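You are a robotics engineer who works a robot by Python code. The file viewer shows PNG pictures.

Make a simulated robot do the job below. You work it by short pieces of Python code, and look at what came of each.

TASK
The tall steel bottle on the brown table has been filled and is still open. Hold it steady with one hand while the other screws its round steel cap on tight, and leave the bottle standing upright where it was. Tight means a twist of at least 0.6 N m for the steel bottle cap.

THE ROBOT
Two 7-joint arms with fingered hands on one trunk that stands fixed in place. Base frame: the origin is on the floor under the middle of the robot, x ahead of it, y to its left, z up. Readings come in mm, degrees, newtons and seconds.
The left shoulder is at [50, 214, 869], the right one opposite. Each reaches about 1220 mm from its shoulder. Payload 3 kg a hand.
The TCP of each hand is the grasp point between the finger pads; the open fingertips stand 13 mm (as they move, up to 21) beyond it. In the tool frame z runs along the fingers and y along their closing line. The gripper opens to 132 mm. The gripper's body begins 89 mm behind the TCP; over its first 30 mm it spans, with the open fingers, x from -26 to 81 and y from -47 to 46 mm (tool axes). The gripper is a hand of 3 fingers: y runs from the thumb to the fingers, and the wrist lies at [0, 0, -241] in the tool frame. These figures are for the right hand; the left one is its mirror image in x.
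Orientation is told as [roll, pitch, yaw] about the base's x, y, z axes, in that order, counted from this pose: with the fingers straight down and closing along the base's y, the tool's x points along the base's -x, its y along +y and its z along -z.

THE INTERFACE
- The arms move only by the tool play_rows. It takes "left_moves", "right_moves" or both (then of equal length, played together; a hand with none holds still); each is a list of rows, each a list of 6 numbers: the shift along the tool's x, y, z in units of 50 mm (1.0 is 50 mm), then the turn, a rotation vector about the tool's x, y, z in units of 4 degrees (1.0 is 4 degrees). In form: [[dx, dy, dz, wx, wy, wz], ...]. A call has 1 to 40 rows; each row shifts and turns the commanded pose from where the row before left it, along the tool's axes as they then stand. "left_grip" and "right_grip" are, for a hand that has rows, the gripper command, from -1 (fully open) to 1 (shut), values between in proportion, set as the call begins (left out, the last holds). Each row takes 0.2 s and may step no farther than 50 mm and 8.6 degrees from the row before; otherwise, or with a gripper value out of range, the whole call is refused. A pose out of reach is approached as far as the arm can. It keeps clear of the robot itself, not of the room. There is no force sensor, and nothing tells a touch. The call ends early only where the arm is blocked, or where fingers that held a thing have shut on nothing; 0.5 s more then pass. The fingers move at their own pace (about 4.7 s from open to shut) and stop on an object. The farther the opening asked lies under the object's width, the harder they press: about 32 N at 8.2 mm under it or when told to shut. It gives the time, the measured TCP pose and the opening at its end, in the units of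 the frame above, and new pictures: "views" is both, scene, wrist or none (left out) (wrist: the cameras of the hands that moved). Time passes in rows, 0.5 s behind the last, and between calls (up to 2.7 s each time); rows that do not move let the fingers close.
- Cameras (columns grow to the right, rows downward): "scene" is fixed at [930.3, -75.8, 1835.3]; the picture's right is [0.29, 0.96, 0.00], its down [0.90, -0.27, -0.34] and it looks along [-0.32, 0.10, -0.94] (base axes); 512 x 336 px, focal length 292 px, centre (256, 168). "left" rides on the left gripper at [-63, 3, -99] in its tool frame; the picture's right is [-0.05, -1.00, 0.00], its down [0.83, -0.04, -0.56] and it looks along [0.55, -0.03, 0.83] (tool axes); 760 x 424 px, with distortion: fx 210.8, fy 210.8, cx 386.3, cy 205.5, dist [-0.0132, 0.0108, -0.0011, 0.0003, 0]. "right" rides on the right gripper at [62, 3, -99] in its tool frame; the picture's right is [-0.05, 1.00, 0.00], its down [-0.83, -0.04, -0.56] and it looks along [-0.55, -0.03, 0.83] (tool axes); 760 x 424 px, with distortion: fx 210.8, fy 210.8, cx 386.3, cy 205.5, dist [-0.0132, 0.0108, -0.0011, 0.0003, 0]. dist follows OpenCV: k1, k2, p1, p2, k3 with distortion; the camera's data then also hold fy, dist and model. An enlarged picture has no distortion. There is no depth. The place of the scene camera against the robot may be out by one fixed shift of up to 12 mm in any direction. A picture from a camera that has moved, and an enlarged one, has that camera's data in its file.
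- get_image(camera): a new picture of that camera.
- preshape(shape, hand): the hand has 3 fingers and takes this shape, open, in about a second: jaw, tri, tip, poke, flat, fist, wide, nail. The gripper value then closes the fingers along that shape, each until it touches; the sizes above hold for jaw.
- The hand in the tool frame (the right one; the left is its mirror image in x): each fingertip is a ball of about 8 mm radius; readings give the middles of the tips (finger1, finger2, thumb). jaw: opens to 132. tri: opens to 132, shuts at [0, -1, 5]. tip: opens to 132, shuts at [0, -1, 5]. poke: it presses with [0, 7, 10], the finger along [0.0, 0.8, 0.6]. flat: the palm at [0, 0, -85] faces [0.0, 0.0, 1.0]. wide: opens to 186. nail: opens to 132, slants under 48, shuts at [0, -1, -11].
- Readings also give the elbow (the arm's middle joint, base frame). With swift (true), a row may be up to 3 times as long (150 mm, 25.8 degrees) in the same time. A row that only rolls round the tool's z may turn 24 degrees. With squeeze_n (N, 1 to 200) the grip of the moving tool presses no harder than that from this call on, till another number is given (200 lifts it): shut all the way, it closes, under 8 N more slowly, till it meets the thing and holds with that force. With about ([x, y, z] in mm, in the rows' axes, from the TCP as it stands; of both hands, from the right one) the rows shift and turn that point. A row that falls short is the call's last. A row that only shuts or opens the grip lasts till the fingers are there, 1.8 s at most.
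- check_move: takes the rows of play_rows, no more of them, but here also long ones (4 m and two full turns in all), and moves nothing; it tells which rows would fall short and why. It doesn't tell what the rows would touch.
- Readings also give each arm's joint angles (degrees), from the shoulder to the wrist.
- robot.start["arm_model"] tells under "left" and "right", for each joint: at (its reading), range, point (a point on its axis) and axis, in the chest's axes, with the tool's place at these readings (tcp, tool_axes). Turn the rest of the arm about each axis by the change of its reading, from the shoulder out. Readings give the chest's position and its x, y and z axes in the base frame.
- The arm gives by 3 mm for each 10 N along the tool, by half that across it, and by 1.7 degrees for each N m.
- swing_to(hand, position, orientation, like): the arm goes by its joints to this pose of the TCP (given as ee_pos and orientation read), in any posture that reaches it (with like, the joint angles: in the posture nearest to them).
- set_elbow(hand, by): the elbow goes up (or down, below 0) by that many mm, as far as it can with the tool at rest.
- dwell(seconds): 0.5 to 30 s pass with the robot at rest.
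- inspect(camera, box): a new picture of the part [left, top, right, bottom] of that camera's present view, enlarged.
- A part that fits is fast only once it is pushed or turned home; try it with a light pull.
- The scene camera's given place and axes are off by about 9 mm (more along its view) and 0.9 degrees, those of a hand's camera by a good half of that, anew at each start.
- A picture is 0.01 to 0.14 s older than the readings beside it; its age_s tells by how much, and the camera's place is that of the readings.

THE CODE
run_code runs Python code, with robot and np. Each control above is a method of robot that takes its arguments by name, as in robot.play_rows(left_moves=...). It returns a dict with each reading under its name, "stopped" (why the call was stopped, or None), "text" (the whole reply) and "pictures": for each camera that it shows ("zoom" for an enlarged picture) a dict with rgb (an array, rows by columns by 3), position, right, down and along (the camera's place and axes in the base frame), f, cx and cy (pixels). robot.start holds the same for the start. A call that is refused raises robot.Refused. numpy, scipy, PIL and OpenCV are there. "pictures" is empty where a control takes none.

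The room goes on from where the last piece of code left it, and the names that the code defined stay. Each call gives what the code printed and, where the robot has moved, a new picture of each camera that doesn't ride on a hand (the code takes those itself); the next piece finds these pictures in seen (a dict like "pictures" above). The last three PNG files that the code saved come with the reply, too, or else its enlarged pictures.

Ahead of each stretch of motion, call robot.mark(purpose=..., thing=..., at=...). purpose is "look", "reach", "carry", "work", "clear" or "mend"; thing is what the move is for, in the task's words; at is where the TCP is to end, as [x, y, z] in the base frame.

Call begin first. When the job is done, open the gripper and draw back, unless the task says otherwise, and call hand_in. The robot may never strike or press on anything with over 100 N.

Request:
begin()

```text
The code runs in /workdir/runs/start0.
time_s: 0.0
left_ee_pos: [420.2, 118.5, 1205.9]
left_orientation: [0.0, 0.0, -4.8]
left_grip_width: 131.7
left_shape: jaw
left_fingertips: [[-11.6, 74.2, 5.1], [12.1, 74.2, 5.0], [0.4, -75.8, 4.0]]
left_joint angles: [-14.3, -0.2, 0.0, 19.4, 0.0, 34.4, 99.5]
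left_elbow: [175.9, 179.7, 1505.4]
right_ee_pos: [455.0, -277.9, 1217.6]
right_orientation: [0.0, 0.0, -4.9]
right_grip_width: 131.9
right_shape: jaw
right_fingertips: [[12.2, 73.7, 5.8], [-11.5, 73.8, 4.6], [0.1, -75.3, 4.2]]
right_joint angles: [11.6, 1.3, -1.3, 17.3, 2.7, 35.6, -95.8]
right_elbow: [209.5, -230.5, 1506.1]
chest position: [-0.3, 0.1, 954.0]
chest axes: [[1.0, 0.0, 0.0], [0.0, 1.0, 0.0], [0.0, 0.0, 1.0]]
at 0 s; pictures: scene
```

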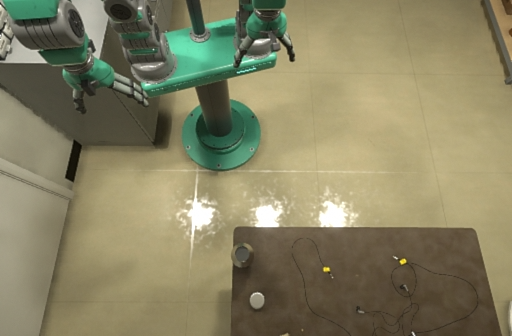

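```python
import json
from PIL import Image
s=robot.start
for k,v in s.items():
    if k not in('pictures','text'): print(k,v)
p=s['pictures']['scene']
print({k:v for k,v in p.items() if k!='rgb'})
r=robot.inspect(camera='scene',box=[200,220,320,336])
print(r['text'])
z=r['pictures']['zoom']; print({k:v for k,v in z.items() if k!='rgb'}, z['rgb'].shape)
Image.fromarray(z['rgb']).save('z.png')
for c in('left','right'):
    r=robot.get_image(camera=c)
    q=r['pictures'][c]; print({k:v for k,v in q.items() if k!='rgb'})
    Image.fromarray(q['rgb']).save(c+'.png')
```

```text
stopped None
time_s 0.0
left_ee_pos [420.2, 118.5, 1205.9]
left_orientation [0.0, 0.0, -4.8]
left_grip_width 131.7
left_shape jaw
left_fingertips [[-11.6, 74.2, 5.1], [12.1, 74.2, 5.0], [0.4, -75.8, 4.0]]
left_joint angles [-14.3, -0.2, 0.0, 19.4, 0.0, 34.4, 99.5]
left_elbow [175.9, 179.7, 1505.4]
right_ee_pos [455.0, -277.9, 1217.6]
right_orientation [0.0, 0.0, -4.9]
right_grip_width 131.9
right_shape jaw
right_fingertips [[12.2, 73.7, 5.8], [-11.5, 73.8, 4.6], [0.1, -75.3, 4.2]]
right_joint angles [11.6, 1.3, -1.3, 17.3, 2.7, 35.6, -95.8]
right_elbow [209.5, -230.5, 1506.1]
chest position [-0.3, 0.1, 954.0]
chest axes [[1.0, 0.0, 0.0], [0.0, 1.0, 0.0], [0.0, 0.0, 1.0]]
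arm_model {'left': {'at': [-14.32, -0.25, 0.0, 19.36, 0.0, 34.43, 99.48], 'range': [[-141.0, 141.0], [-24.0, 37.0], [-36.0, 36.0], [-17.0, 37.0], [-164.0, 164.0], [-39.0, 39.0], [-172.0, 172.0]], 'point': [[50.0, 213.8, -85.0], [49.0, 214.0, 151.5], [47.1, 214.5, 303.0], [176.6, 181.4, 551.2], [248.0, 163.2, 568.6], [419.7, 119.4, 493.8], [419.7, 119.3, 433.8]], 'axis': [[0.0, 0.0, 1.0], [0.7422, 2.9067, 0.0], [-1.9377, 0.4948, -0.0261], [0.9896, 3.8756, 0.0], [-0.9429, 0.2408, -0.23], [0.7422, 2.9067, -0.0001], [0.0, 0.0, 1.0]], 'slides': [False, False, False, False, False, False, False], 'tcp': [419.7, 119.3, 252.5], 'tool_axes': [[-0.9964, 0.0845, 0.0], [0.0845, 0.9964, 0.0], [0.0, 0.0, -1.0]]}, 'right': {'at': [11.59, 1.32, -1.32, 17.33, 2.74, 35.57, -95.77], 'range': [[-141.0, 141.0], [-24.0, 37.0], [-36.0, 36.0], [-17.0, 37.0], [-164.0, 164.0], [-39.0, 39.0], [-172.0, 172.0]], 'point': [[50.0, -213.7, -85.0], [55.1, -214.8, 151.4], [65.8, -215.2, 302.6], [208.0, -232.3, 550.1], [279.4, -245.7, 571.8], [454.7, -278.6, 504.5], [454.7, -278.6, 444.5]], 'axis': [[0.0, 0.0, -1.0], [0.6026, 2.9389, 0.0], [1.9545, -0.4008, -0.1385], [0.7902, 3.9169, -0.1832], [0.9414, -0.1765, 0.2873], [0.5528, 2.9486, 0.0], [0.0, 0.0, -1.0]], 'slides': [False, False, False, False, False, False, False], 'tcp': [454.7, -278.6, 263.2], 'tool_axes': [[-0.9964, 0.0845, 0.0], [0.0845, 0.9964, 0.0], [0.0, 0.0, -1.0]]}}
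{'position': array([ 930.3,  -75.8, 1835.3]), 'right': array([0.2881, 0.9576, 0.    ]), 'down': array([ 0.9022, -0.2714, -0.3351]), 'along': array([-0.3209,  0.0965, -0.9422]), 'f': 291.5, 'cx': 256.0, 'cy': 168.0, 'age_s': 0.108}
2.90 times; it has an f, cx and cy of its own
{'position': array([ 930.3,  -75.8, 1835.3]), 'right': array([0.2881, 0.9576, 0.    ]), 'down': array([ 0.9022, -0.2714, -0.3351]), 'along': array([-0.3209,  0.0965, -0.9422]), 'f': 844.4, 'cx': 244.4, 'cy': -150.6, 'age_s': 0.108} (336, 512, 3)
{'position': array([ 481.2,  116.9, 1306.5]), 'right': array([-3.130e-02, -9.995e-01, -5.000e-04]), 'down': array([-0.8313,  0.0257,  0.5553]), 'along': array([-0.555 ,  0.0178, -0.8316]), 'f': 210.8, 'cx': 386.3, 'cy': 205.5, 'fy': 210.8, 'dist': array([-0.0132,  0.0108, -0.0011,  0.0003,  0.    ]), 'model': 'radial', 'age_s': 0.119}
{'position': array([ 393.1, -270.5, 1315.4]), 'right': array([1.367e-01, 9.906e-01, 3.000e-04]), 'down': array([ 0.8248, -0.114 ,  0.5539]), 'along': array([ 0.5487, -0.0755, -0.8326]), 'f': 210.8, 'cx': 386.3, 'cy': 205.5, 'fy': 210.8, 'dist': array([-0.0132,  0.0108, -0.0011,  0.0003,  0.    ]), 'model': 'radial', 'age_s': 0.097}
at 0 s; pictures: z.png, left.png, right.png
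```

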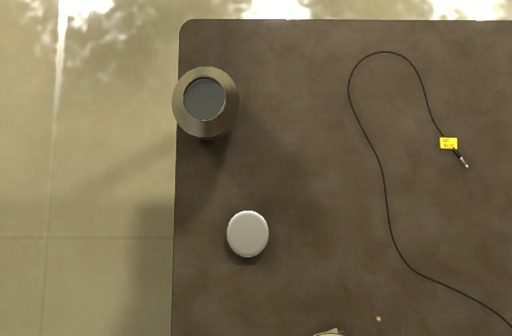

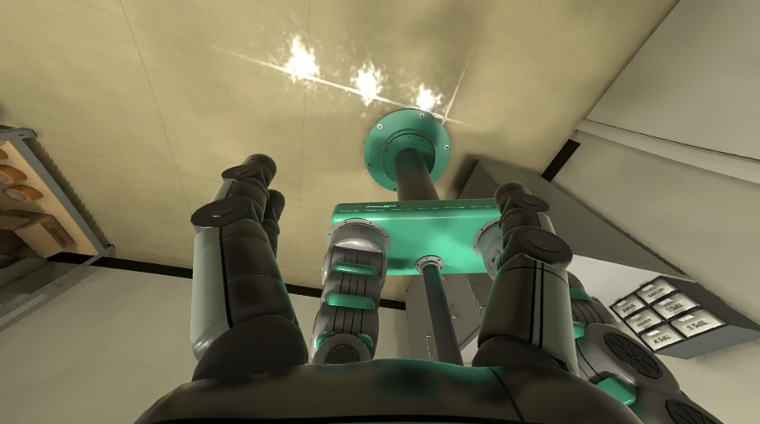

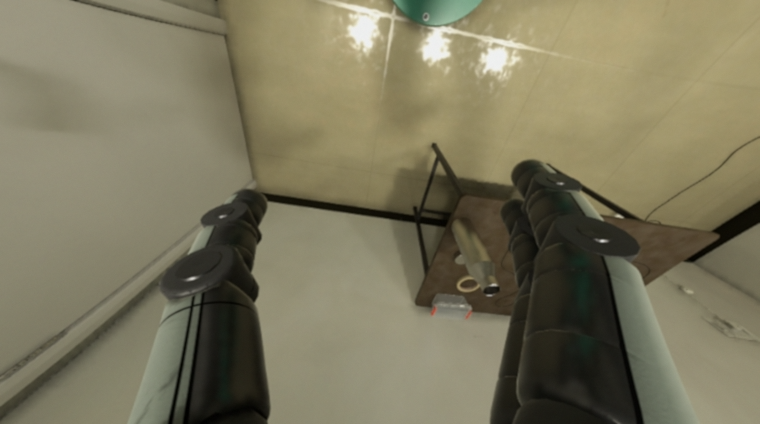

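```python
def zoom(cam,box,name):
    r=robot.inspect(camera=cam,box=box)
    z=r['pictures']['zoom']
    print(name,r['text'],{k:v for k,v in z.items() if k!='rgb'}, z['rgb'].shape)
    Image.fromarray(z['rgb']).save(name+'.png')
    return z
z1=zoom('right',[410,200,550,325],'z1')
z2=zoom('scene',[213,236,277,276],'z2')
z3=zoom('scene',[226,282,310,336],'z3')
```

```text
z1 3.35 times; it has an f, cx and cy of its own {'position': array([ 393.1, -270.5, 1315.4]), 'right': array([1.367e-01, 9.906e-01, 3.000e-04]), 'down': array([ 0.8248, -0.114 ,  0.5539]), 'along': array([ 0.5487, -0.0755, -0.8326]), 'f': 706.8, 'cx': 64.6, 'cy': 18.2, 'age_s': 0.097} (422, 760, 3)
z2 8.00 times; it has an f, cx and cy of its own {'position': array([ 930.3,  -75.8, 1835.3]), 'right': array([0.2881, 0.9576, 0.    ]), 'down': array([ 0.9022, -0.2714, -0.3351]), 'along': array([-0.3209,  0.0965, -0.9422]), 'f': 2332.2, 'cx': 344.0, 'cy': -536.0, 'age_s': 0.108} (336, 512, 3)
z3 6.10 times; it has an f, cx and cy of its own {'position': array([ 930.3,  -75.8, 1835.3]), 'right': array([0.2881, 0.9576, 0.    ]), 'down': array([ 0.9022, -0.2714, -0.3351]), 'along': array([-0.3209,  0.0965, -0.9422]), 'f': 1776.9, 'cx': 182.9, 'cy': -688.0, 'age_s': 0.108} (336, 512, 3)
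at 0 s; pictures: z1.png, z2.png, z3.png
```

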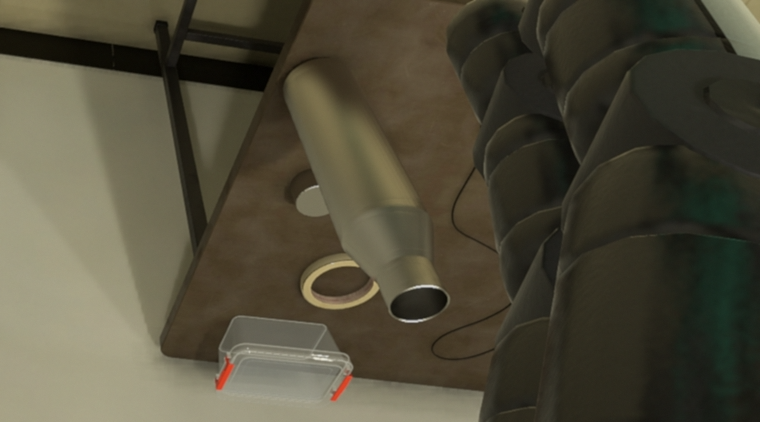

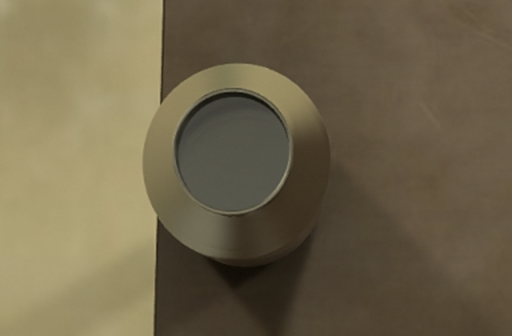

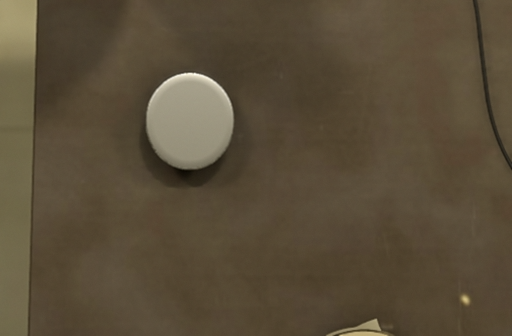

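```python
def ray(c,u,v):
    d=c['along']+c['right']*(u-c['cx'])/c['f']+c['down']*(v-c['cy'])/c['f']
    return np.array(c['position'],float),d/np.linalg.norm(d)
def tri(*rs):
    A=np.zeros((3,3));b=np.zeros(3)
    for o,d in rs:
        M=np.eye(3)-np.outer(d,d);A+=M;b+=M@o
    p=np.linalg.solve(A,b)
    return p.round(1),[round(np.linalg.norm(np.cross(p-o,d)),1) for o,d in rs]
def onz(c,u,v,z):
    o,d=ray(c,u,v);return (o+d*(z-o[2])/d[2]).round(1)
def proj(c,p):
    q=np.array(p)-c['position'];w=q@c['along']
    return np.stack([c['cx']+c['f']*(q@c['right'])/w,c['cy']+c['f']*(q@c['down'])/w],-1)
m=tri(ray(z1,419,303.5),ray(z2,233,151));print('mouth',m)
cp=tri(ray(z1,315,201),ray(z3,190,120));print('cap',cp)
for c,w,p in((z1,61,m[0]),(z2,120,m[0]),(z2,188,m[0]-[0,0,60]),(z3,88,cp[0])):
    print(w*((p-c['position'])@c['along'])/c['f'])
sc=s['pictures']['scene']
rc=robot.get_image(camera='right')['pictures']['right']
print('corner',tri(ray(sc,233.5,227),ray(rc,463,194)))
print('corner2',tri(ray(sc,475,228),ray(rc,723,234)))
for zz in (700,720,740,760):print(zz,onz(z1,316,84,zz))
```

```text
mouth (array([ 872.5,  -90.6, 1010.3]), [np.float64(8.8), np.float64(8.8)])
cap (array([1014.1,  -90.3,  789.8]), [np.float64(8.0), np.float64(8.0)])
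43.453488950198086
40.87650218677644
68.5969308635623
47.38397762395182
corner (array([753.6, -97.1, 762.3]), [np.float64(14.4), np.float64(14.4)])
corner2 (array([1000.5,  724.2,  795.8]), [np.float64(20.5), np.float64(20.5)])
700 [924.3 -60.7 700. ]
720 [907.1 -67.5 720. ]
740 [889.8 -74.3 740. ]
760 [872.5 -81.2 760. ]
at 0 s; pictures: none, as the robot has not moved
```

```python
z4=zoom('right',[440,243,496,275],'z4')
z5=zoom('scene',[0,0,180,120],'z5')
z6=zoom('scene',[200,0,320,80],'z6')
```

```text
z4 13.06 times; it has an f, cx and cy of its own {'position': array([ 393.1, -270.5, 1315.4]), 'right': array([1.367e-01, 9.906e-01, 3.000e-04]), 'down': array([ 0.8248, -0.114 ,  0.5539]), 'along': array([ 0.5487, -0.0755, -0.8326]), 'f': 2753.8, 'cx': -690.3, 'cy': -490.7, 'age_s': 0.097} (422, 760, 3)
z5 2.80 times; it has an f, cx and cy of its own {'position': array([ 930.3,  -75.8, 1835.3]), 'right': array([0.2881, 0.9576, 0.    ]), 'down': array([ 0.9022, -0.2714, -0.3351]), 'along': array([-0.3209,  0.0965, -0.9422]), 'f': 816.3, 'cx': 716.8, 'cy': 470.4, 'age_s': 0.108} (336, 512, 3)
z6 4.20 times; it has an f, cx and cy of its own {'position': array([ 930.3,  -75.8, 1835.3]), 'right': array([0.2881, 0.9576, 0.    ]), 'down': array([ 0.9022, -0.2714, -0.3351]), 'along': array([-0.3209,  0.0965, -0.9422]), 'f': 1224.4, 'cx': 239.2, 'cy': 705.6, 'age_s': 0.108} (336, 512, 3)
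at 0 s; pictures: z4.png, z5.png, z6.png
```

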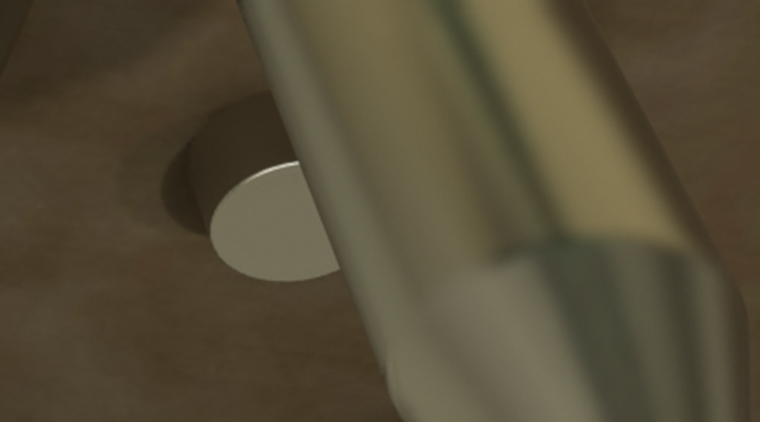

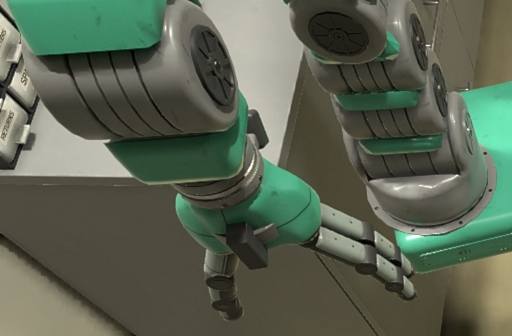

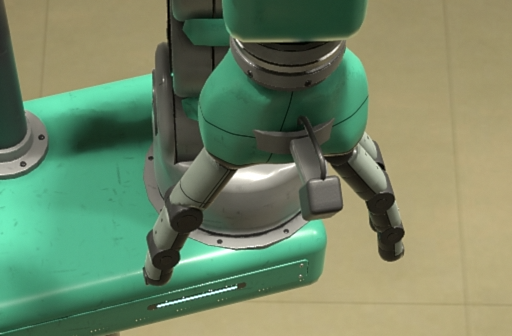

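```python
from scipy.spatial.transform import Rotation as Rot
from scipy.optimize import least_squares
import cv2
print('cam in z5',proj(z5,[393.1,-270.5,1315.4]),'cam in z6',proj(z6,[481.2,116.9,1306.5]))
R0=np.array([[-1,0,0],[0,1,0],[0,0,-1.]])
def Rof(o): return Rot.from_euler('xyz',o,degrees=True).as_matrix()@R0
def oof(R): return Rot.from_matrix(R@R0.T).as_euler('xyz',degrees=True)
for h,zz in(('right',z5),('left',z6)):
    R=Rof(s[h+'_orientation']);P=np.array(s[h+'_ee_pos'])
    print(h,[proj(zz,P+R@np.array(t)).round(0) for t in s[h+'_fingertips']])
top=onz(z4,298,162,790);print(top)
for h in(20,25,30,35):print(h,proj(z4,top-[0,0,h]))
def rx(a):c,s_=np.cos(a),np.sin(a);return np.array([[1,0,0],[0,c,-s_],[0,s_,c]])
def ry(a):c,s_=np.cos(a),np.sin(a);return np.array([[c,0,s_],[0,1,0],[-s_,0,c]])
def rz(a):c,s_=np.cos(a),np.sin(a);return np.array([[c,-s_,0],[s_,c,0],[0,0,1]])
L=75.75
def fk(h,q,pts=False):
    q=np.radians(q);sg=1 if h=='left' else -1
    P=np.array([50,213.8*sg,954.]);R=rz(sg*q[0]);out=[P.copy()]
    for i in range(3):R=R@ry(q[1]);P=P+R[:,2]*L;out.append(P)
    for i in range(2):R=R@rx(-sg*q[2]);P=P+R[:,2]*L;out.append(P)
    for i in range(4):R=R@ry(q[3]);P=P+R[:,2]*L;out.append(P)
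    R=R@rz(-sg*q[4]);P=P+R[:,2]*65.25;out.append(P)
    for i in range(3):
        R=R@ry(q[5]);P=P+R[:,2]*(L if i<2 else 241.3);out.append(P)
    R=R@rz(-sg*q[6])@rz(sg*np.pi/2)
    return (P,R,np.array(out)) if pts else (P,R)
for h in('left','right'):
    P,R=fk(h,s['arm_model'][h]['at']);print(P.round(1),oof(R).round(1),s[h+'_ee_pos'],s[h+'_orientation'])
```

```text
cam in z5 [283.92728781 143.59800074] cam in z6 [341.35353235 186.3907676 ]
right [array([425., 257.]), array([427., 279.]), array([255., 298.])]
left [array([418., 229.]), array([409., 200.]), array([184., 253.])]
[987.5 -80.9 790. ]
20 [276.5221918  108.10530168]
25 [271.29035837  94.96475573]
30 [266.11478554  81.96551682]
35 [260.99457065  69.10531783]
[ 419.5  119.5 1206.5] [-0.  -0.  -4.8] [420.2, 118.5, 1205.9] [0.0, 0.0, -4.8]
[ 454.4 -278.6 1217.1] [  0.   -0.  175.2] [455.0, -277.9, 1217.6] [0.0, 0.0, -4.9]
at 0 s; pictures: none, as the robot has not moved
```

```python
def fk(h,q,pts=False):
    q=np.radians(q);sg=1 if h=='left' else -1
    P=np.array([50,213.8*sg,954.]);R=rz(sg*q[0]);out=[P.copy()]
    for i in range(3):R=R@ry(q[1]);P=P+R[:,2]*L;out.append(P)
    for i in range(2):R=R@rx(-sg*q[2]);P=P+R[:,2]*L;out.append(P)
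    for i in range(4):R=R@ry(q[3]);P=P+R[:,2]*L;out.append(P)
    R=R@rz(-sg*q[4]);P=P+R[:,2]*65.25;out.append(P)
    for i in range(3):
        R=R@ry(q[5]);P=P+R[:,2]*(L if i<2 else 241.3);out.append(P)
    R=R@rz(-sg*q[6])@rz(np.pi/2)
    return (P,R,np.array(out)) if pts else (P,R)
def zoom(cam,box,name=None,v=False):
    r=robot.inspect(camera=cam,box=[int(b) for b in box])
    z=r['pictures']['zoom']
    if v:print(name,{k:v for k,v in z.items() if k in('f','cx','cy')})
    if name:Image.fromarray(z['rgb']).save(name+'.png')
    return z
a1=zoom('scene',[120,82,168,114]);a2=zoom('scene',[57,92,105,124]);a3=zoom('scene',[214,48,262,80]);a4=zoom('scene',[268,40,316,72])
Image.fromarray(np.vstack([np.hstack([a1['rgb'],a2['rgb']]),np.hstack([a3['rgb'],a4['rgb']])])).save('a.png')
a5=zoom('scene',[160,95,282,175],'a5')
a6=zoom('left',[320,95,490,195],'a6')
```

```text
at 0 s; pictures: a.png, a5.png, a6.png
```

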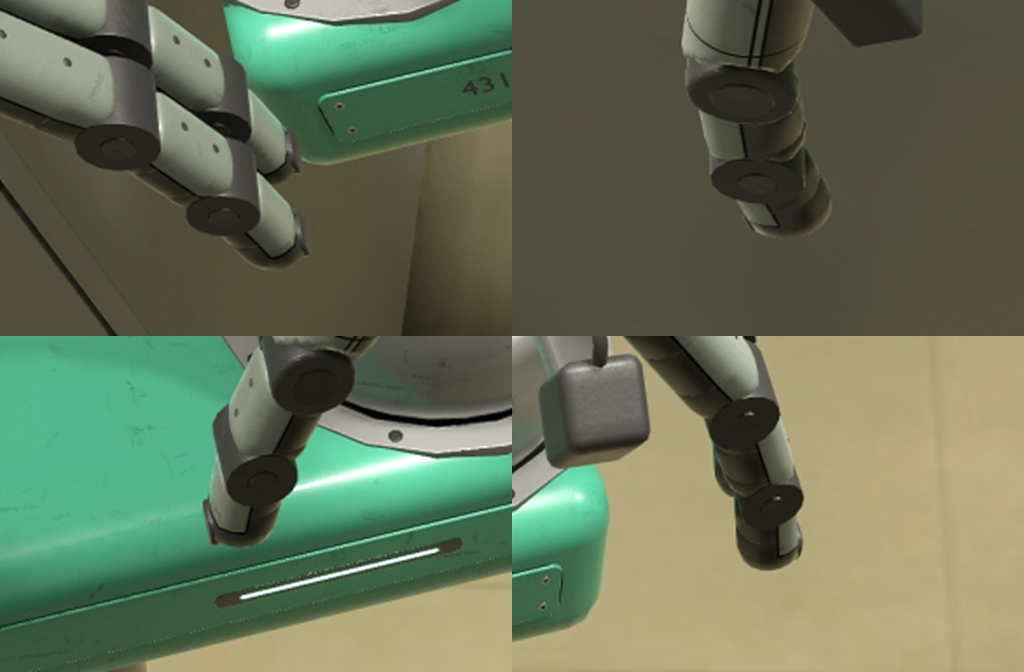

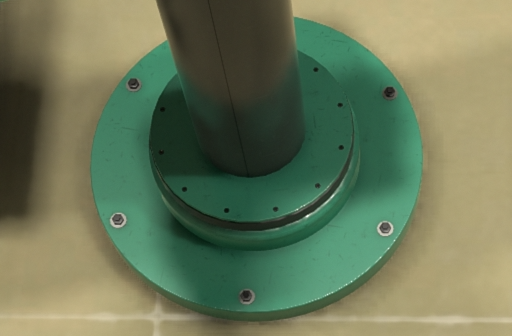

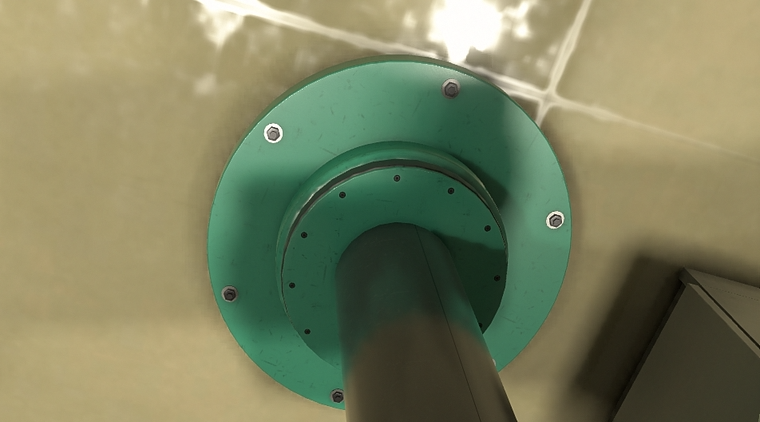

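```python
b1=zoom('right',[360,0,500,78],'b1')
b2=zoom('right',[440,170,560,237],'b2')
b3=zoom('right',[620,190,740,257])
b4=zoom('scene',[215,215,279,257]);b5=zoom('scene',[440,215,504,257])
im=np.zeros((422+336,1024,3),np.uint8);im[:b3['rgb'].shape[0],:760]=b3['rgb'];im[422:,:512]=b4['rgb'];im[422:,512:]=b5['rgb']
Image.fromarray(im).save('b3.png')
```

```text
at 0 s; pictures: b1.png, b2.png, b3.png
```

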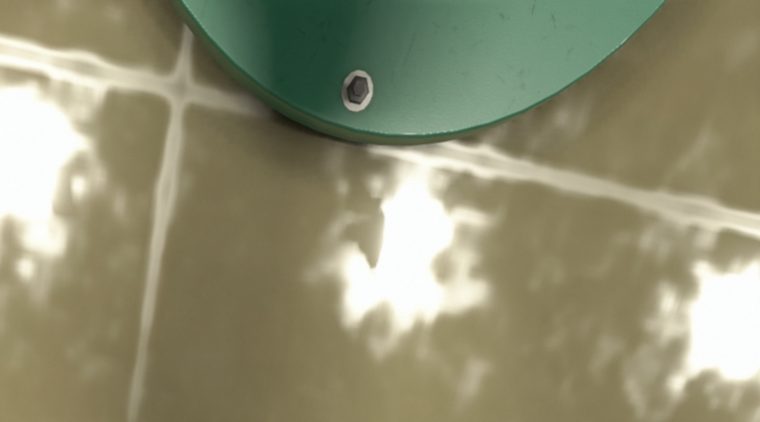

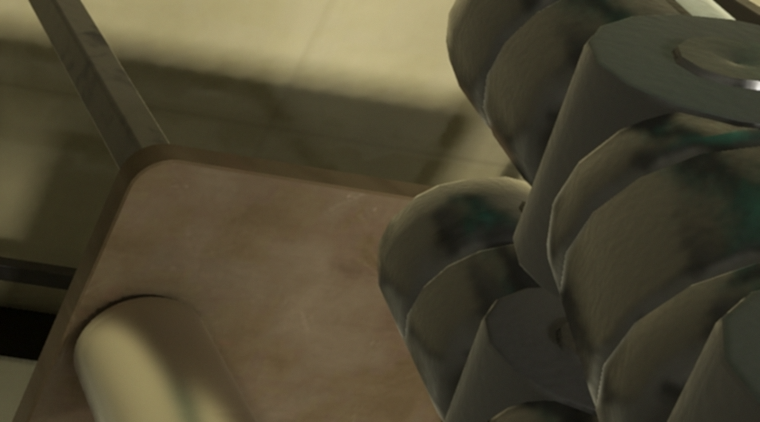

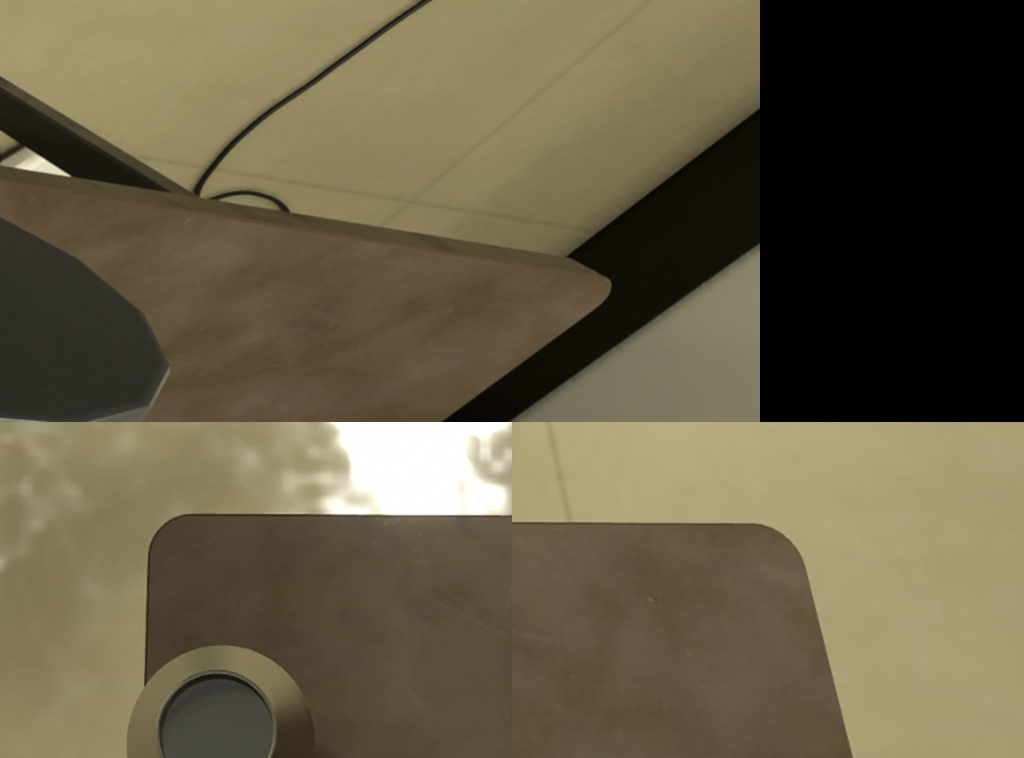

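```python
for z,h in((z1,'right'),(z4,'right'),(b1,'right'),(b2,'right'),(b3,'right'),(a6,'left')):z['h']=h
for z in(z2,z3,z5,z6,a1,a2,a3,a4,a5,b4,b5,sc):z['h']='scene'
def corr(c,K):
    k=K[c['h']];B=np.stack([c['right'],c['down'],c['along']],1)
    B2=B@Rot.from_rotvec(np.radians(k[3:])).as_matrix()
    d=dict(c);d['position']=c['position']+B@k[:3];d['right'],d['down'],d['along']=B2.T;return d
def tip(st,h,i):return np.array(st[h+'_ee_pos'])+Rof(st[h+'_orientation'])@np.array(st[h+'_fingertips'][i])
known=[(a1,(268,150),tip(s,'right',0),6),(a1,(273,236),tip(s,'right',1),6),(a2,(281,204),tip(s,'right',2),6),(a3,(244,180),tip(s,'left',2),6),(a4,(256,204),tip(s,'left',0),6)]
bolts=[(a5,(247,297),0),(a5,(385,229),1),(a5,(390,92),2),(a5,(118,220),5),(a5,(134,85),4),(a6,(451,89),0),(a6,(273,133),1),(a6,(229,295),2),(a6,(337,397),3),(a6,(555,220),5),(b1,(358,91),0)]
def res0(x):
    K={'scene':x[:6],'left':x[6:12],'right':x[12:18]}
    r=[x[:3]/[8,8,12],x[3:6]/.7,x[6:9]/3.5,x[9:12]/.4,x[12:15]/3.5,x[15:18]/.4]
    def ob(c,uv,p,sd):r.append((proj(corr(c,K),p)-uv)/sd)
    for c,uv,p,sd in known:ob(c,uv,p,sd)
    br,bz,ph,bx,by=x[18:23];r.append([bx/10,by/1])
    for c,uv,i in bolts:ob(c,uv,[bx+br*np.cos(ph+i*np.pi/3),by+br*np.sin(ph+i*np.pi/3),bz],1)
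    for c,uv in((a5,(157,318)),(a6,(547,98)),(b1,(179,90))):ob(c,uv,[x[23],x[24],0],1.5)
    tz=x[25]
    for j,(o1,o2,sd) in enumerate((((b2,(146,167)),(b4,(160,104)),4),((b3,(607,279)),(b5,(275,114)),4),((b3,(450,311)),(b5,(139,178)),2),((b2,(305,325)),(b4,(415,276)),4))):
        for c,uv in(o1,o2):ob(c,uv,[x[26+2*j],x[27+2*j],tz],sd)
    ob(z1,(419,303.5),x[34:37],1);ob(z2,(233,151),x[34:37],1.5)
    ob(z4,(298,221),x[37:40],4);ob(z3,(190,120),x[37:40],1.5)
    return np.concatenate(r)
x0=np.r_[np.zeros(18),220,30,0,0,0,250,-120,760,760,-90,1000,700,1000,650,850,0,872,-90,1010,1014,-90,790]
sol=least_squares(res0,x0);X0=sol.x
np.set_printoptions(suppress=True,precision=2,linewidth=150)
sd=np.sqrt(np.diag(np.linalg.inv(sol.jac.T@sol.jac)))
print(X0[:18].reshape(3,6),X0[18:25],X0[25:34],X0[34:37],X0[37:40],sep='\n');print(sd[25],sd[34:]);print(sol.fun)
K={'scene':X0[:6],'left':X0[6:12],'right':X0[12:18]}
```

```text
[[-0.44 -9.06 -1.02  0.22  1.18  0.19]
 [-0.16  1.19 -1.87 -0.17  0.1   0.38]
 [ 1.58 -1.01  2.05  0.17 -0.25 -0.48]]
[ 243.54   57.96   -0.33    2.55   -0.01  204.55 -222.65]
[ 756.11  756.39  -83.14 1023.05  765.76 1030.94  690.61  864.53    5.74]
[ 868.24  -81.01 1004.3 ]
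[1011.4   -77.74  781.17]
4.699695957950869 [1.69 1.53 3.88 2.5  2.04 4.83]
[-0.05 -1.13 -0.08  0.32  1.68  0.28 -0.04  0.34 -0.53 -0.44  0.26  0.94  0.45 -0.29  0.59  0.42 -0.62 -1.2   0.02  0.57  0.49 -0.1  -0.15 -0.5
 -0.42 -0.34  0.24  0.23  0.25 -0.01 -0.19 -0.5   0.27 -0.68 -0.39  0.84  0.53  0.36 -0.2  -0.04 -0.13 -0.15 -0.59  0.13 -0.31 -0.55  0.15  0.11
  0.62  0.51 -0.2  -0.    0.43 -0.11  0.4   0.12  0.01  0.04  0.46  0.31 -0.45 -0.1   0.67  1.73 -0.69 -0.35 -0.54 -0.82  0.48 -0.04  0.05 -0.42
  0.01  0.29 -0.14  0.06  0.09 -0.07  0.54 -0.23 -0.35  0.24]
at 0 s; pictures: none, as the robot has not moved
```

```python
def circ(c,r,n=72):
    t=np.linspace(0,2*np.pi,n,endpoint=False);return np.array(c)+np.stack([r*np.cos(t),r*np.sin(t),0*t],1)
def overlay(z,ptsets,name,sc_=1):
    im=cv2.resize(z['rgb'],None,fx=sc_,fy=sc_,interpolation=cv2.INTER_CUBIC).copy();c=corr(z,K)
    for ps in ptsets:
        for u,v in np.atleast_2d(proj(c,ps)):
            if abs(u)<5000 and abs(v)<5000:cv2.circle(im,(int(round(u*sc_)),int(round(v*sc_))),1,(255,0,0),-1)
    if name:Image.fromarray(im).save(name+'.png')
    return im
Bx=X0[34:36].copy();Cx=X0[37:39].copy()
model=[circ([*Bx,756],35),circ([*Bx,940],35),circ([*Bx,980],21),circ([*Bx,1004.3],21),circ([*Cx,781],23.5),circ([*Cx,756],23.5)]
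overlay(z1,model,'o1',2);overlay(z2,model,'o2',1)
lo=np.array(s['arm_model']['left']['range'])[:,0];hi=np.array(s['arm_model']['left']['range'])[:,1]
def ik(h,P,R,q0,w=0.02,m=0.5):
    q0=np.clip(np.array(q0,float),lo+m+1e-3,hi-m-1e-3)
    def f(q):
        p,r=fk(h,q);return np.r_[p-P,300*Rot.from_matrix(r@R.T).as_rotvec(),w*(q-q0)*[1,3,2,4,1,3,1]]
    so=least_squares(f,q0,bounds=(lo+m,hi-m),max_nfev=80)
    return so.x,np.linalg.norm(so.fun[:6])
def Rt(az,th,flip=0):
    # fingers point toward azimuth az, tilted th from straight down
    return rz(np.radians(az))@ry(-np.radians(th))@R0@rz(np.radians(flip))
for az in(7,25,35,40,45,50,-30,-40):
    for th in range(26,80,2):
        q,e=ik('right',np.r_[Cx,774]-Rt(az,th)[:,2]*10,Rt(az,th),[0,28,0,3,0,20,-90])
        if e<0.5:print(az,th,q.round(1));break
```

```text
7 34 [ -6.7  30.   -1.1   0.2  -1.3  18.4 -87.6]
25 36 [   0.3   30.5   -2.9   -0.3   13.5   18.7 -113.7]
35 38 [  -1.9   33.     0.5   -4.3   22.2   22.2 -127.2]
40 42 [   4.7   32.4   -2.8   -2.5   28.1   20.4 -136. ]
45 46 [   4.    33.5   -1.    -3.6   35.6   21.3 -144.5]
50 54 [   6.8   34.6   -1.    -4.    47.1   21.2 -155.8]
-30 48 [-23.3  33.3   2.7  -2.9 -37.9  20.5 -32.5]
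at 0 s; pictures: o1.png, o2.png
```

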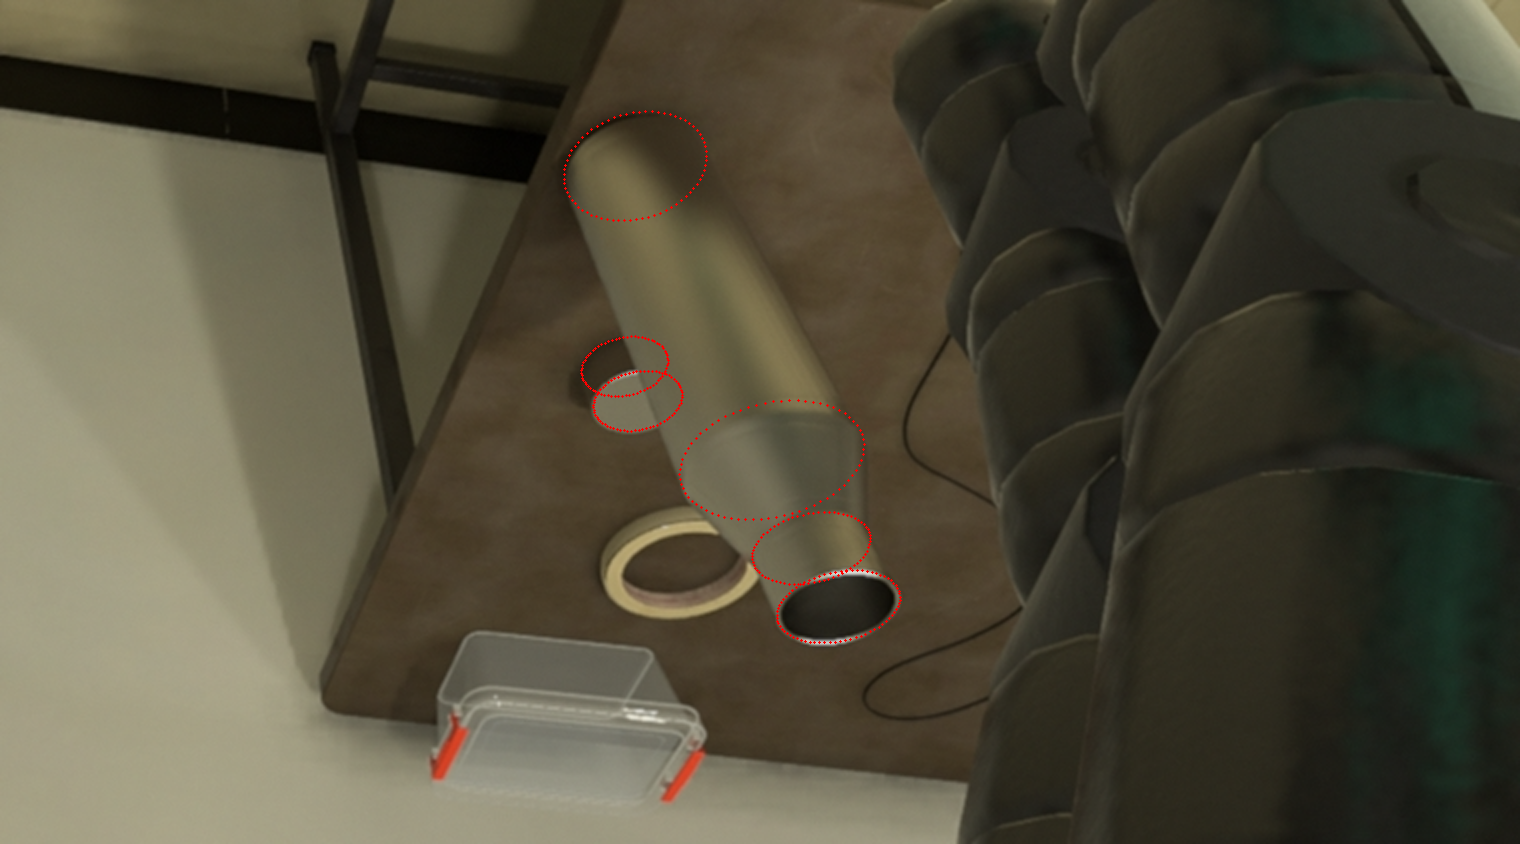

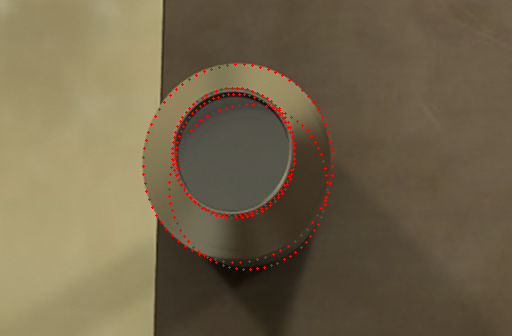

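```python
w1=zoom('scene',[0,0,128,110]);w2=zoom('scene',[220,0,310,70])
def boxpts(lo_,hi_,n=12):
    out=[]
    for ax in range(3):
        o=[i for i in range(3) if i!=ax]
        for a in(lo_[o[0]],hi_[o[0]]):
            for b in(lo_[o[1]],hi_[o[1]]):
                for t in np.linspace(lo_[ax],hi_[ax],n):
                    p=np.zeros(3);p[ax]=t;p[o[0]]=a;p[o[1]]=b;out.append(p)
    return np.array(out)
for h,w in(('right',w1),('left',w2)):
    q=s['arm_model'][h]['at'];P,R,pts=fk(h,q,True)
    q2=list(q);q2[6]=90 if h=='left' else -90
    _,Rw=fk(h,q2)
    ax=pts[-2]+np.outer(np.arange(-60,61,10),Rw[:,1])
    t=np.linspace(0,2*np.pi,40)
    discs=[pts[-2]+np.stack([40*np.cos(t),0*t+sg*35,40*np.sin(t)],1)@Rw.T for sg in(-1,1)]
    overlay(w,[P+boxpts([-28,-47,-138],[28,47,-89])@R.T,ax,*discs,P+circ([0,0,-181],30)@R.T],'w'+h,2)
```

```text
Traceback (most recent call last):
  File "code10", line 18, in <module>
    overlay(w,[P+boxpts([-28,-47,-138],[28,47,-89])@R.T,ax,*discs,P+circ([0,0,-181],30)@R.T],'w'+h,2)
    ~~~~~~~^^^^^^^^^^^^^^^^^^^^^^^^^^^^^^^^^^^^^^^^^^^^^^^^^^^^^^^^^^^^^^^^^^^^^^^^^^^^^^^^^^^^^^^^^^
  File "code9", line 4, in overlay
    im=cv2.resize(z['rgb'],None,fx=sc_,fy=sc_,interpolation=cv2.INTER_CUBIC).copy();c=corr(z,K)
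                                                                                      ~~~~^^^^^
  File "code8", line 4, in corr
    k=K[c['h']];B=np.stack([c['right'],c['down'],c['along']],1)
        ~^^^^^
KeyError: 'h'
at 0 s; pictures: 023_zoom.png, 024_zoom.png
```

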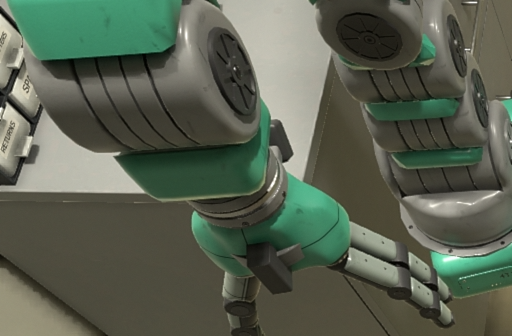

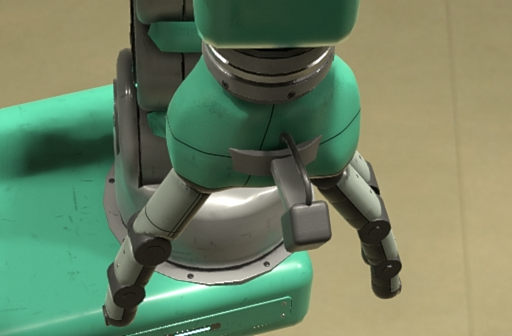

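```python
def zoom(cam,box,name=None):
    r=robot.inspect(camera=cam,box=[int(b) for b in box])
    z=r['pictures']['zoom'];z['h']=cam
    if name:Image.fromarray(z['rgb']).save(name+'.png')
    return z
w1['h']=w2['h']='scene'
for h,w in(('right',w1),('left',w2)):
    q=s['arm_model'][h]['at'];P,R,pts=fk(h,q,True)
    q2=list(q);q2[6]=90 if h=='left' else -90
    _,Rw=fk(h,q2)
    ax=pts[-2]+np.outer(np.arange(-60,61,10),Rw[:,1])
    t=np.linspace(0,2*np.pi,40)
    discs=[pts[-2]+np.stack([30*np.cos(t),0*t+sg*30,30*np.sin(t)],1)@Rw.T for sg in(-1,1)]
    overlay(w,[P+boxpts([-28,-47,-138],[28,47,-89])@R.T,ax,*discs,P+circ([0,0,-150],28)@R.T],'w'+h,2)
```

```text
at 0 s; pictures: wright.png, wleft.png
```

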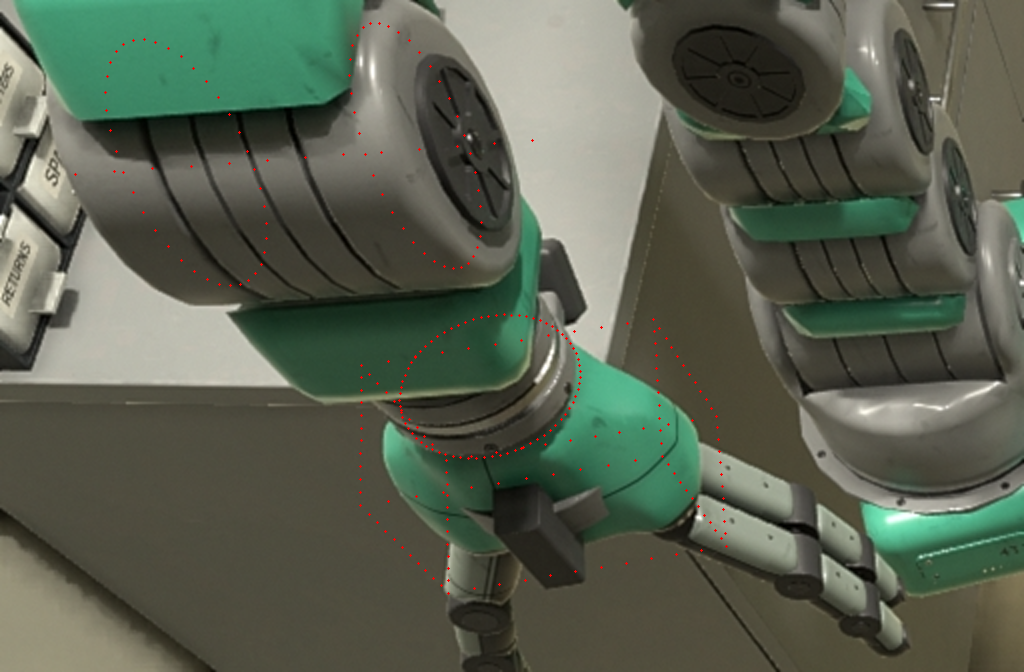

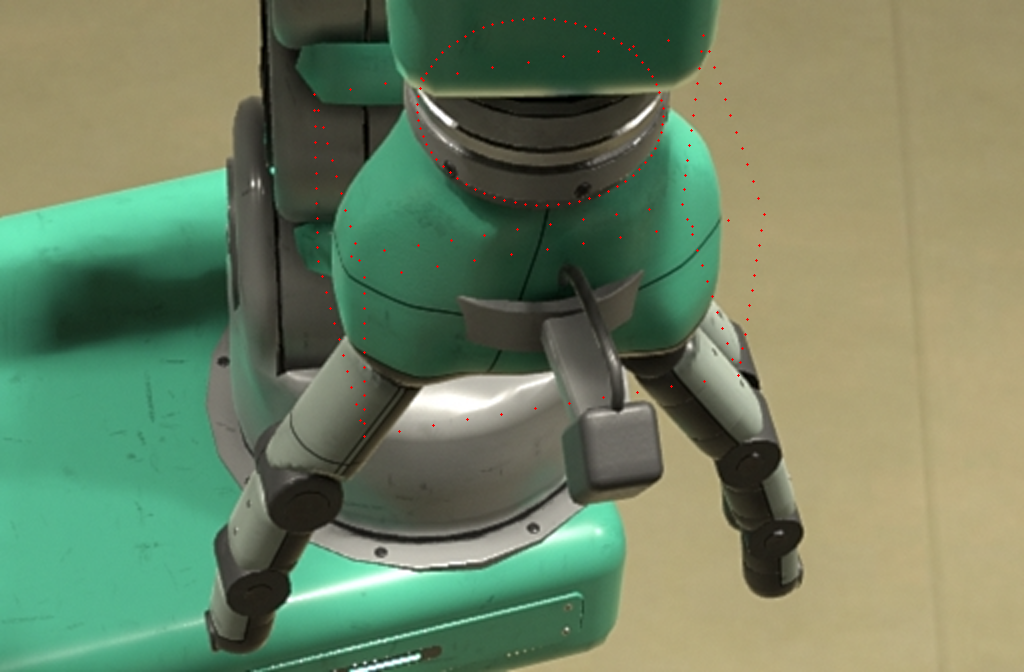

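```python
for fl in(0,180):
  for th in(20,30,40,47,55,65):
    rng=[]
    for sg in(1,-1):
        q=np.array([-9,15,0,10,0,20,-90+fl]);last=None
        for az in range(10,10+sg*120,sg*4):
            R=Rt(az,th,fl);q,e=ik('right',np.r_[Bx,1000]-R[:,2]*10,R,q,m=2)
            if e>0.5:break
            last=(az,q.round(0))
        rng.append(last)
    print(fl,th,rng)
from scipy.spatial.transform import Slerp
def rows_from(P0,R0_,poses):
    rows=[];P,R=np.array(P0,float),R0_
    for P1,R1 in poses:
        rows.append([float(v) for v in np.r_[R.T@(P1-P)/50,np.degrees(Rot.from_matrix(R.T@R1).as_rotvec())/4]]);P,R=P1,R1
    return rows
def line(P0,Ra,P1,Rb,n):
    sl=Slerp([0,1],Rot.from_matrix([Ra,Rb]));return [(np.array(P0)+(np.array(P1)-P0)*t,sl(t).as_matrix()) for t in np.linspace(0,1,n+1)[1:]]
Pr=np.array(s['right_ee_pos']);Rr=Rof(s['right_orientation']);Pl=np.array(s['left_ee_pos']);Rl=Rof(s['left_orientation'])
for az,th in((42,44),(42,47),(42,50)):
    R=Rt(az,th);P=np.r_[Cx,774]-R[:,2]*10
    r=robot.check_move(right_moves=rows_from(Pr,Rr,line(Pr,Rr,P,R,30)));print(az,th,r['text'])
```

```text
0 20 [(54, array([  -3.,   24.,    1.,   -3.,   16.,   35., -136.])), (-34, array([-15.,  24.,  -1.,  -2., -15.,  34., -45.]))]
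0 30 [(70, array([  -0.,   25.,    2.,   -3.,   29.,   35., -154.])), (-50, array([-18.,  24.,  -2.,  -1., -27.,  33., -25.]))]
0 40 [(74, array([  -1.,   24.,    5.,    1.,   37.,   32., -166.])), (-58, array([-20.,  25.,  -4.,  -2., -39.,  34., -17.]))]
0 47 [(78, array([  -6.,   26.,   11.,   -2.,   45.,   35., -168.])), (-58, array([-16.,  24.,  -8.,   1., -43.,  33.,  -9.]))]
0 55 [(50, array([ -35.,   15.,   30.,   10.,   17.,   19., -170.])), (-62, array([-18.,  26.,  -8.,  -1., -54.,  34.,  -7.]))]
0 65 [(82, array([  11.,   27.,    2.,    1., -115.,  -33.,    2.])), (-54, array([ -27.,   22.,   -3.,    9.,  117.,  -27., -170.]))]
180 20 [(54, array([-3., 24.,  1., -3., 16., 35., 44.])), (-34, array([-15.,  24.,  -1.,  -2., -15.,  34., 135.]))]
180 30 [(70, array([-0., 25.,  2., -3., 29., 35., 26.])), (-50, array([-18.,  24.,  -2.,  -1., -27.,  33., 155.]))]
180 40 [(74, array([-1., 24.,  5.,  1., 37., 32., 14.])), (-58, array([-20.,  25.,  -4.,  -2., -39.,  34., 163.]))]
180 47 [(78, array([-0., 25.,  6., -0., 45., 34., 10.])), (-58, array([ -8.,  26., -13.,  -2., -43.,  35., 169.]))]
180 55 [(82, array([ 7., 28.,  3., -4., 57., 35., 13.])), (-30, array([ 15.,  15., -29.,  11., -16.,  17., 169.]))]
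180 65 [(70, array([  10.,   21.,    2.,   11., -115.,  -26.,  169.])), (-62, array([-30.,  26.,  -1.,   3., 116., -32.,   1.]))]
42 44 every row is in reach
right fingertips at the last pose, as now bent (base frame): [[952.0, -31.0, 768.0], [965.0, -20.0, 785.0], [1058.0, -137.0, 777.0]]
42 47 every row is in reach
right fingertips at the last pose, as now bent (base frame): [[953.0, -31.0, 769.0], [965.0, -20.0, 786.0], [1058.0, -137.0, 778.0]]
42 50 every row is in reach
right fingertips at the last pose, as now bent (base frame): [[953.0, -31.0, 767.0], [964.0, -21.0, 785.0], [1058.0, -137.0, 777.0]]
at 0 s; pictures: scene
```

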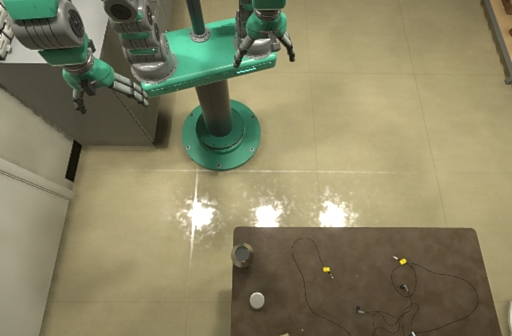

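```python
for az,th,zt in((42,40,10),(42,42,10),(44,44,10),(46,44,10),(43,45,5),(43,45,0)):
    R=Rt(az,th);P=np.r_[Cx,774]-R[:,2]*zt
    r=robot.check_move(right_moves=rows_from(Pr,Rr,line(Pr,Rr,P,R,30)));print(az,th,zt,r['text'].split('\nright fingertips')[0])
R=Rt(10,0);r=robot.check_move(right_moves=rows_from(Pr,Rr,line(Pr,Rr,np.r_[Bx,1010],R,30)));print('top',r['text'])
for az,th in((-40,90),(-40,80),(-50,90)):
    R=Rt(az,th);P=np.r_[Bx,865]-R[:,2]*8
    r=robot.check_move(left_moves=rows_from(Pl,Rl,line(Pl,Rl,P,R,30)));print(az,th,r['text'])
    q=s['left_joint angles']
    for p,r_ in line(Pl,Rl,P,R,10):
        q,e=ik('left',p,r_,q);print(q.round(0),round(e,1))
print({k:v for k,v in r.items() if k not in('text','pictures')})
```

```text
42 40 10 right hand would fall short: row 30 (row 30: the arm can't take that pose from this posture; short by 11.0 mm and 1.0 degrees; no clear posture reaches the last pose from here; it does with the tool turned by [-9.0, -8.0, -10.0] degrees about the base axes)
42 42 10 every row is in reach
44 44 10 every row is in reach
46 44 10 right hand would fall short: row 30 (row 30: the arm can't take that pose from this posture; short by 9.0 mm and 1.0 degrees; no clear posture reaches the last pose from here; it does with the tool turned by [-7.0, -8.0, -10.0] degrees about the base axes)
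43 45 5 every row is in reach
43 45 0 every row is in reach
top right hand would fall short: row 23, 24, 25, 26, 27, 28, 29, 30 (row 23: joint 6 at its end (1 is at the shoulder); short by 16.0 mm and 0.0 degrees; no clear posture reaches the last pose from here; it does with the tool turned by [3.0, -15.0, 0.0] degrees about the base axes)
right fingertips at the last pose, as now bent (base frame): [[843.0, -10.0, 1005.0], [866.0, -6.0, 1005.0], [881.0, -155.0, 1006.0]]
-40 90 every row is in reach
left fingertips at the last pose, as now bent (base frame): [[913.0, -22.0, 878.0], [913.0, -22.0, 854.0], [817.0, -136.0, 866.0]]
[-15.  -1.   1.  22.   0.  28.  97.] 0.0
[-16.  -1.   1.  25.   0.  22.  95.] 0.0
[-16.  -0.   3.  27.  -0.  15.  91.] 0.0
[-16.   1.   5.  29.  -2.   9.  87.] 0.0
[-16.   3.   9.  31.  -6.   2.  82.] 0.0
[-16.   5.  13.  31. -13.  -4.  78.] 0.0
[-17.   9.  18.  31. -26.  -9.  77.] 0.0
[-19.  13.  20.  29. -41. -13.  81.] 0.0
[-21.  17.  20.  26. -51. -18.  89.] 0.0
[-24.  22.  18.  22. -53. -22.  97.] 0.0
-40 80 every row is in reach
left fingertips at the last pose, as now bent (base frame): [[915.0, -23.0, 878.0], [911.0, -21.0, 854.0], [817.0, -136.0, 867.0]]
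[-15.  -0.   1.  22.   0.  29.  97.] 0.0
[-16.  -0.   1.  24.   0.  23.  95.] 0.0
[-16.   1.   3.  26.  -0.  17.  91.] 0.0
[-16.   2.   4.  28.  -1.  11.  87.] 0.0
[-17.   3.   7.  29.  -4.   5.  82.] 0.0
[-17.   6.  12.  30.  -9.  -0.  77.] 0.0
[-19.   8.  17.  29. -20.  -4.  73.] 0.0
[-23.  12.  23.  28. -38.  -8.  78.] 0.0
[-25.  15.  22.  25. -54. -12.  91.] 0.0
[-27.  20.  20.  22. -59. -17. 100.] 0.0
-50 90 every row is in reach
left fingertips at the last pose, as now bent (base frame): [[922.0, -31.0, 878.0], [922.0, -31.0, 854.0], [807.0, -126.0, 866.0]]
[-15.  -1.   1.  22.   0.  28.  97.] 0.0
[-15.  -0.   2.  24.   0.  22.  93.] 0.0
[-15.   0.   5.  27.  -1.  16.  88.] 0.0
[-15.   1.   8.  29.  -3.   9.  81.] 0.0
[-15.   3.  13.  30.  -7.   3.  74.] 0.0
[-16.   6.  21.  30. -17.  -1.  66.] 0.0
[-22.   8.  33.  28. -35.  -3.  59.] 0.0
[-22.  13.  28.  27. -73. -10.  98.] 0.0
[-25.  18.  26.  23. -79. -16. 106.] 0.0
[-27.  23.  22.  19. -74. -22. 113.] 0.0
{'stopped': None, 'every row is in reach': '', 'left fingertips at the last pose, as now bent (base frame)': [[922.0, -31.0, 878.0], [922.0, -31.0, 854.0], [807.0, -126.0, 866.0]]}
at 0 s; pictures: scene
```

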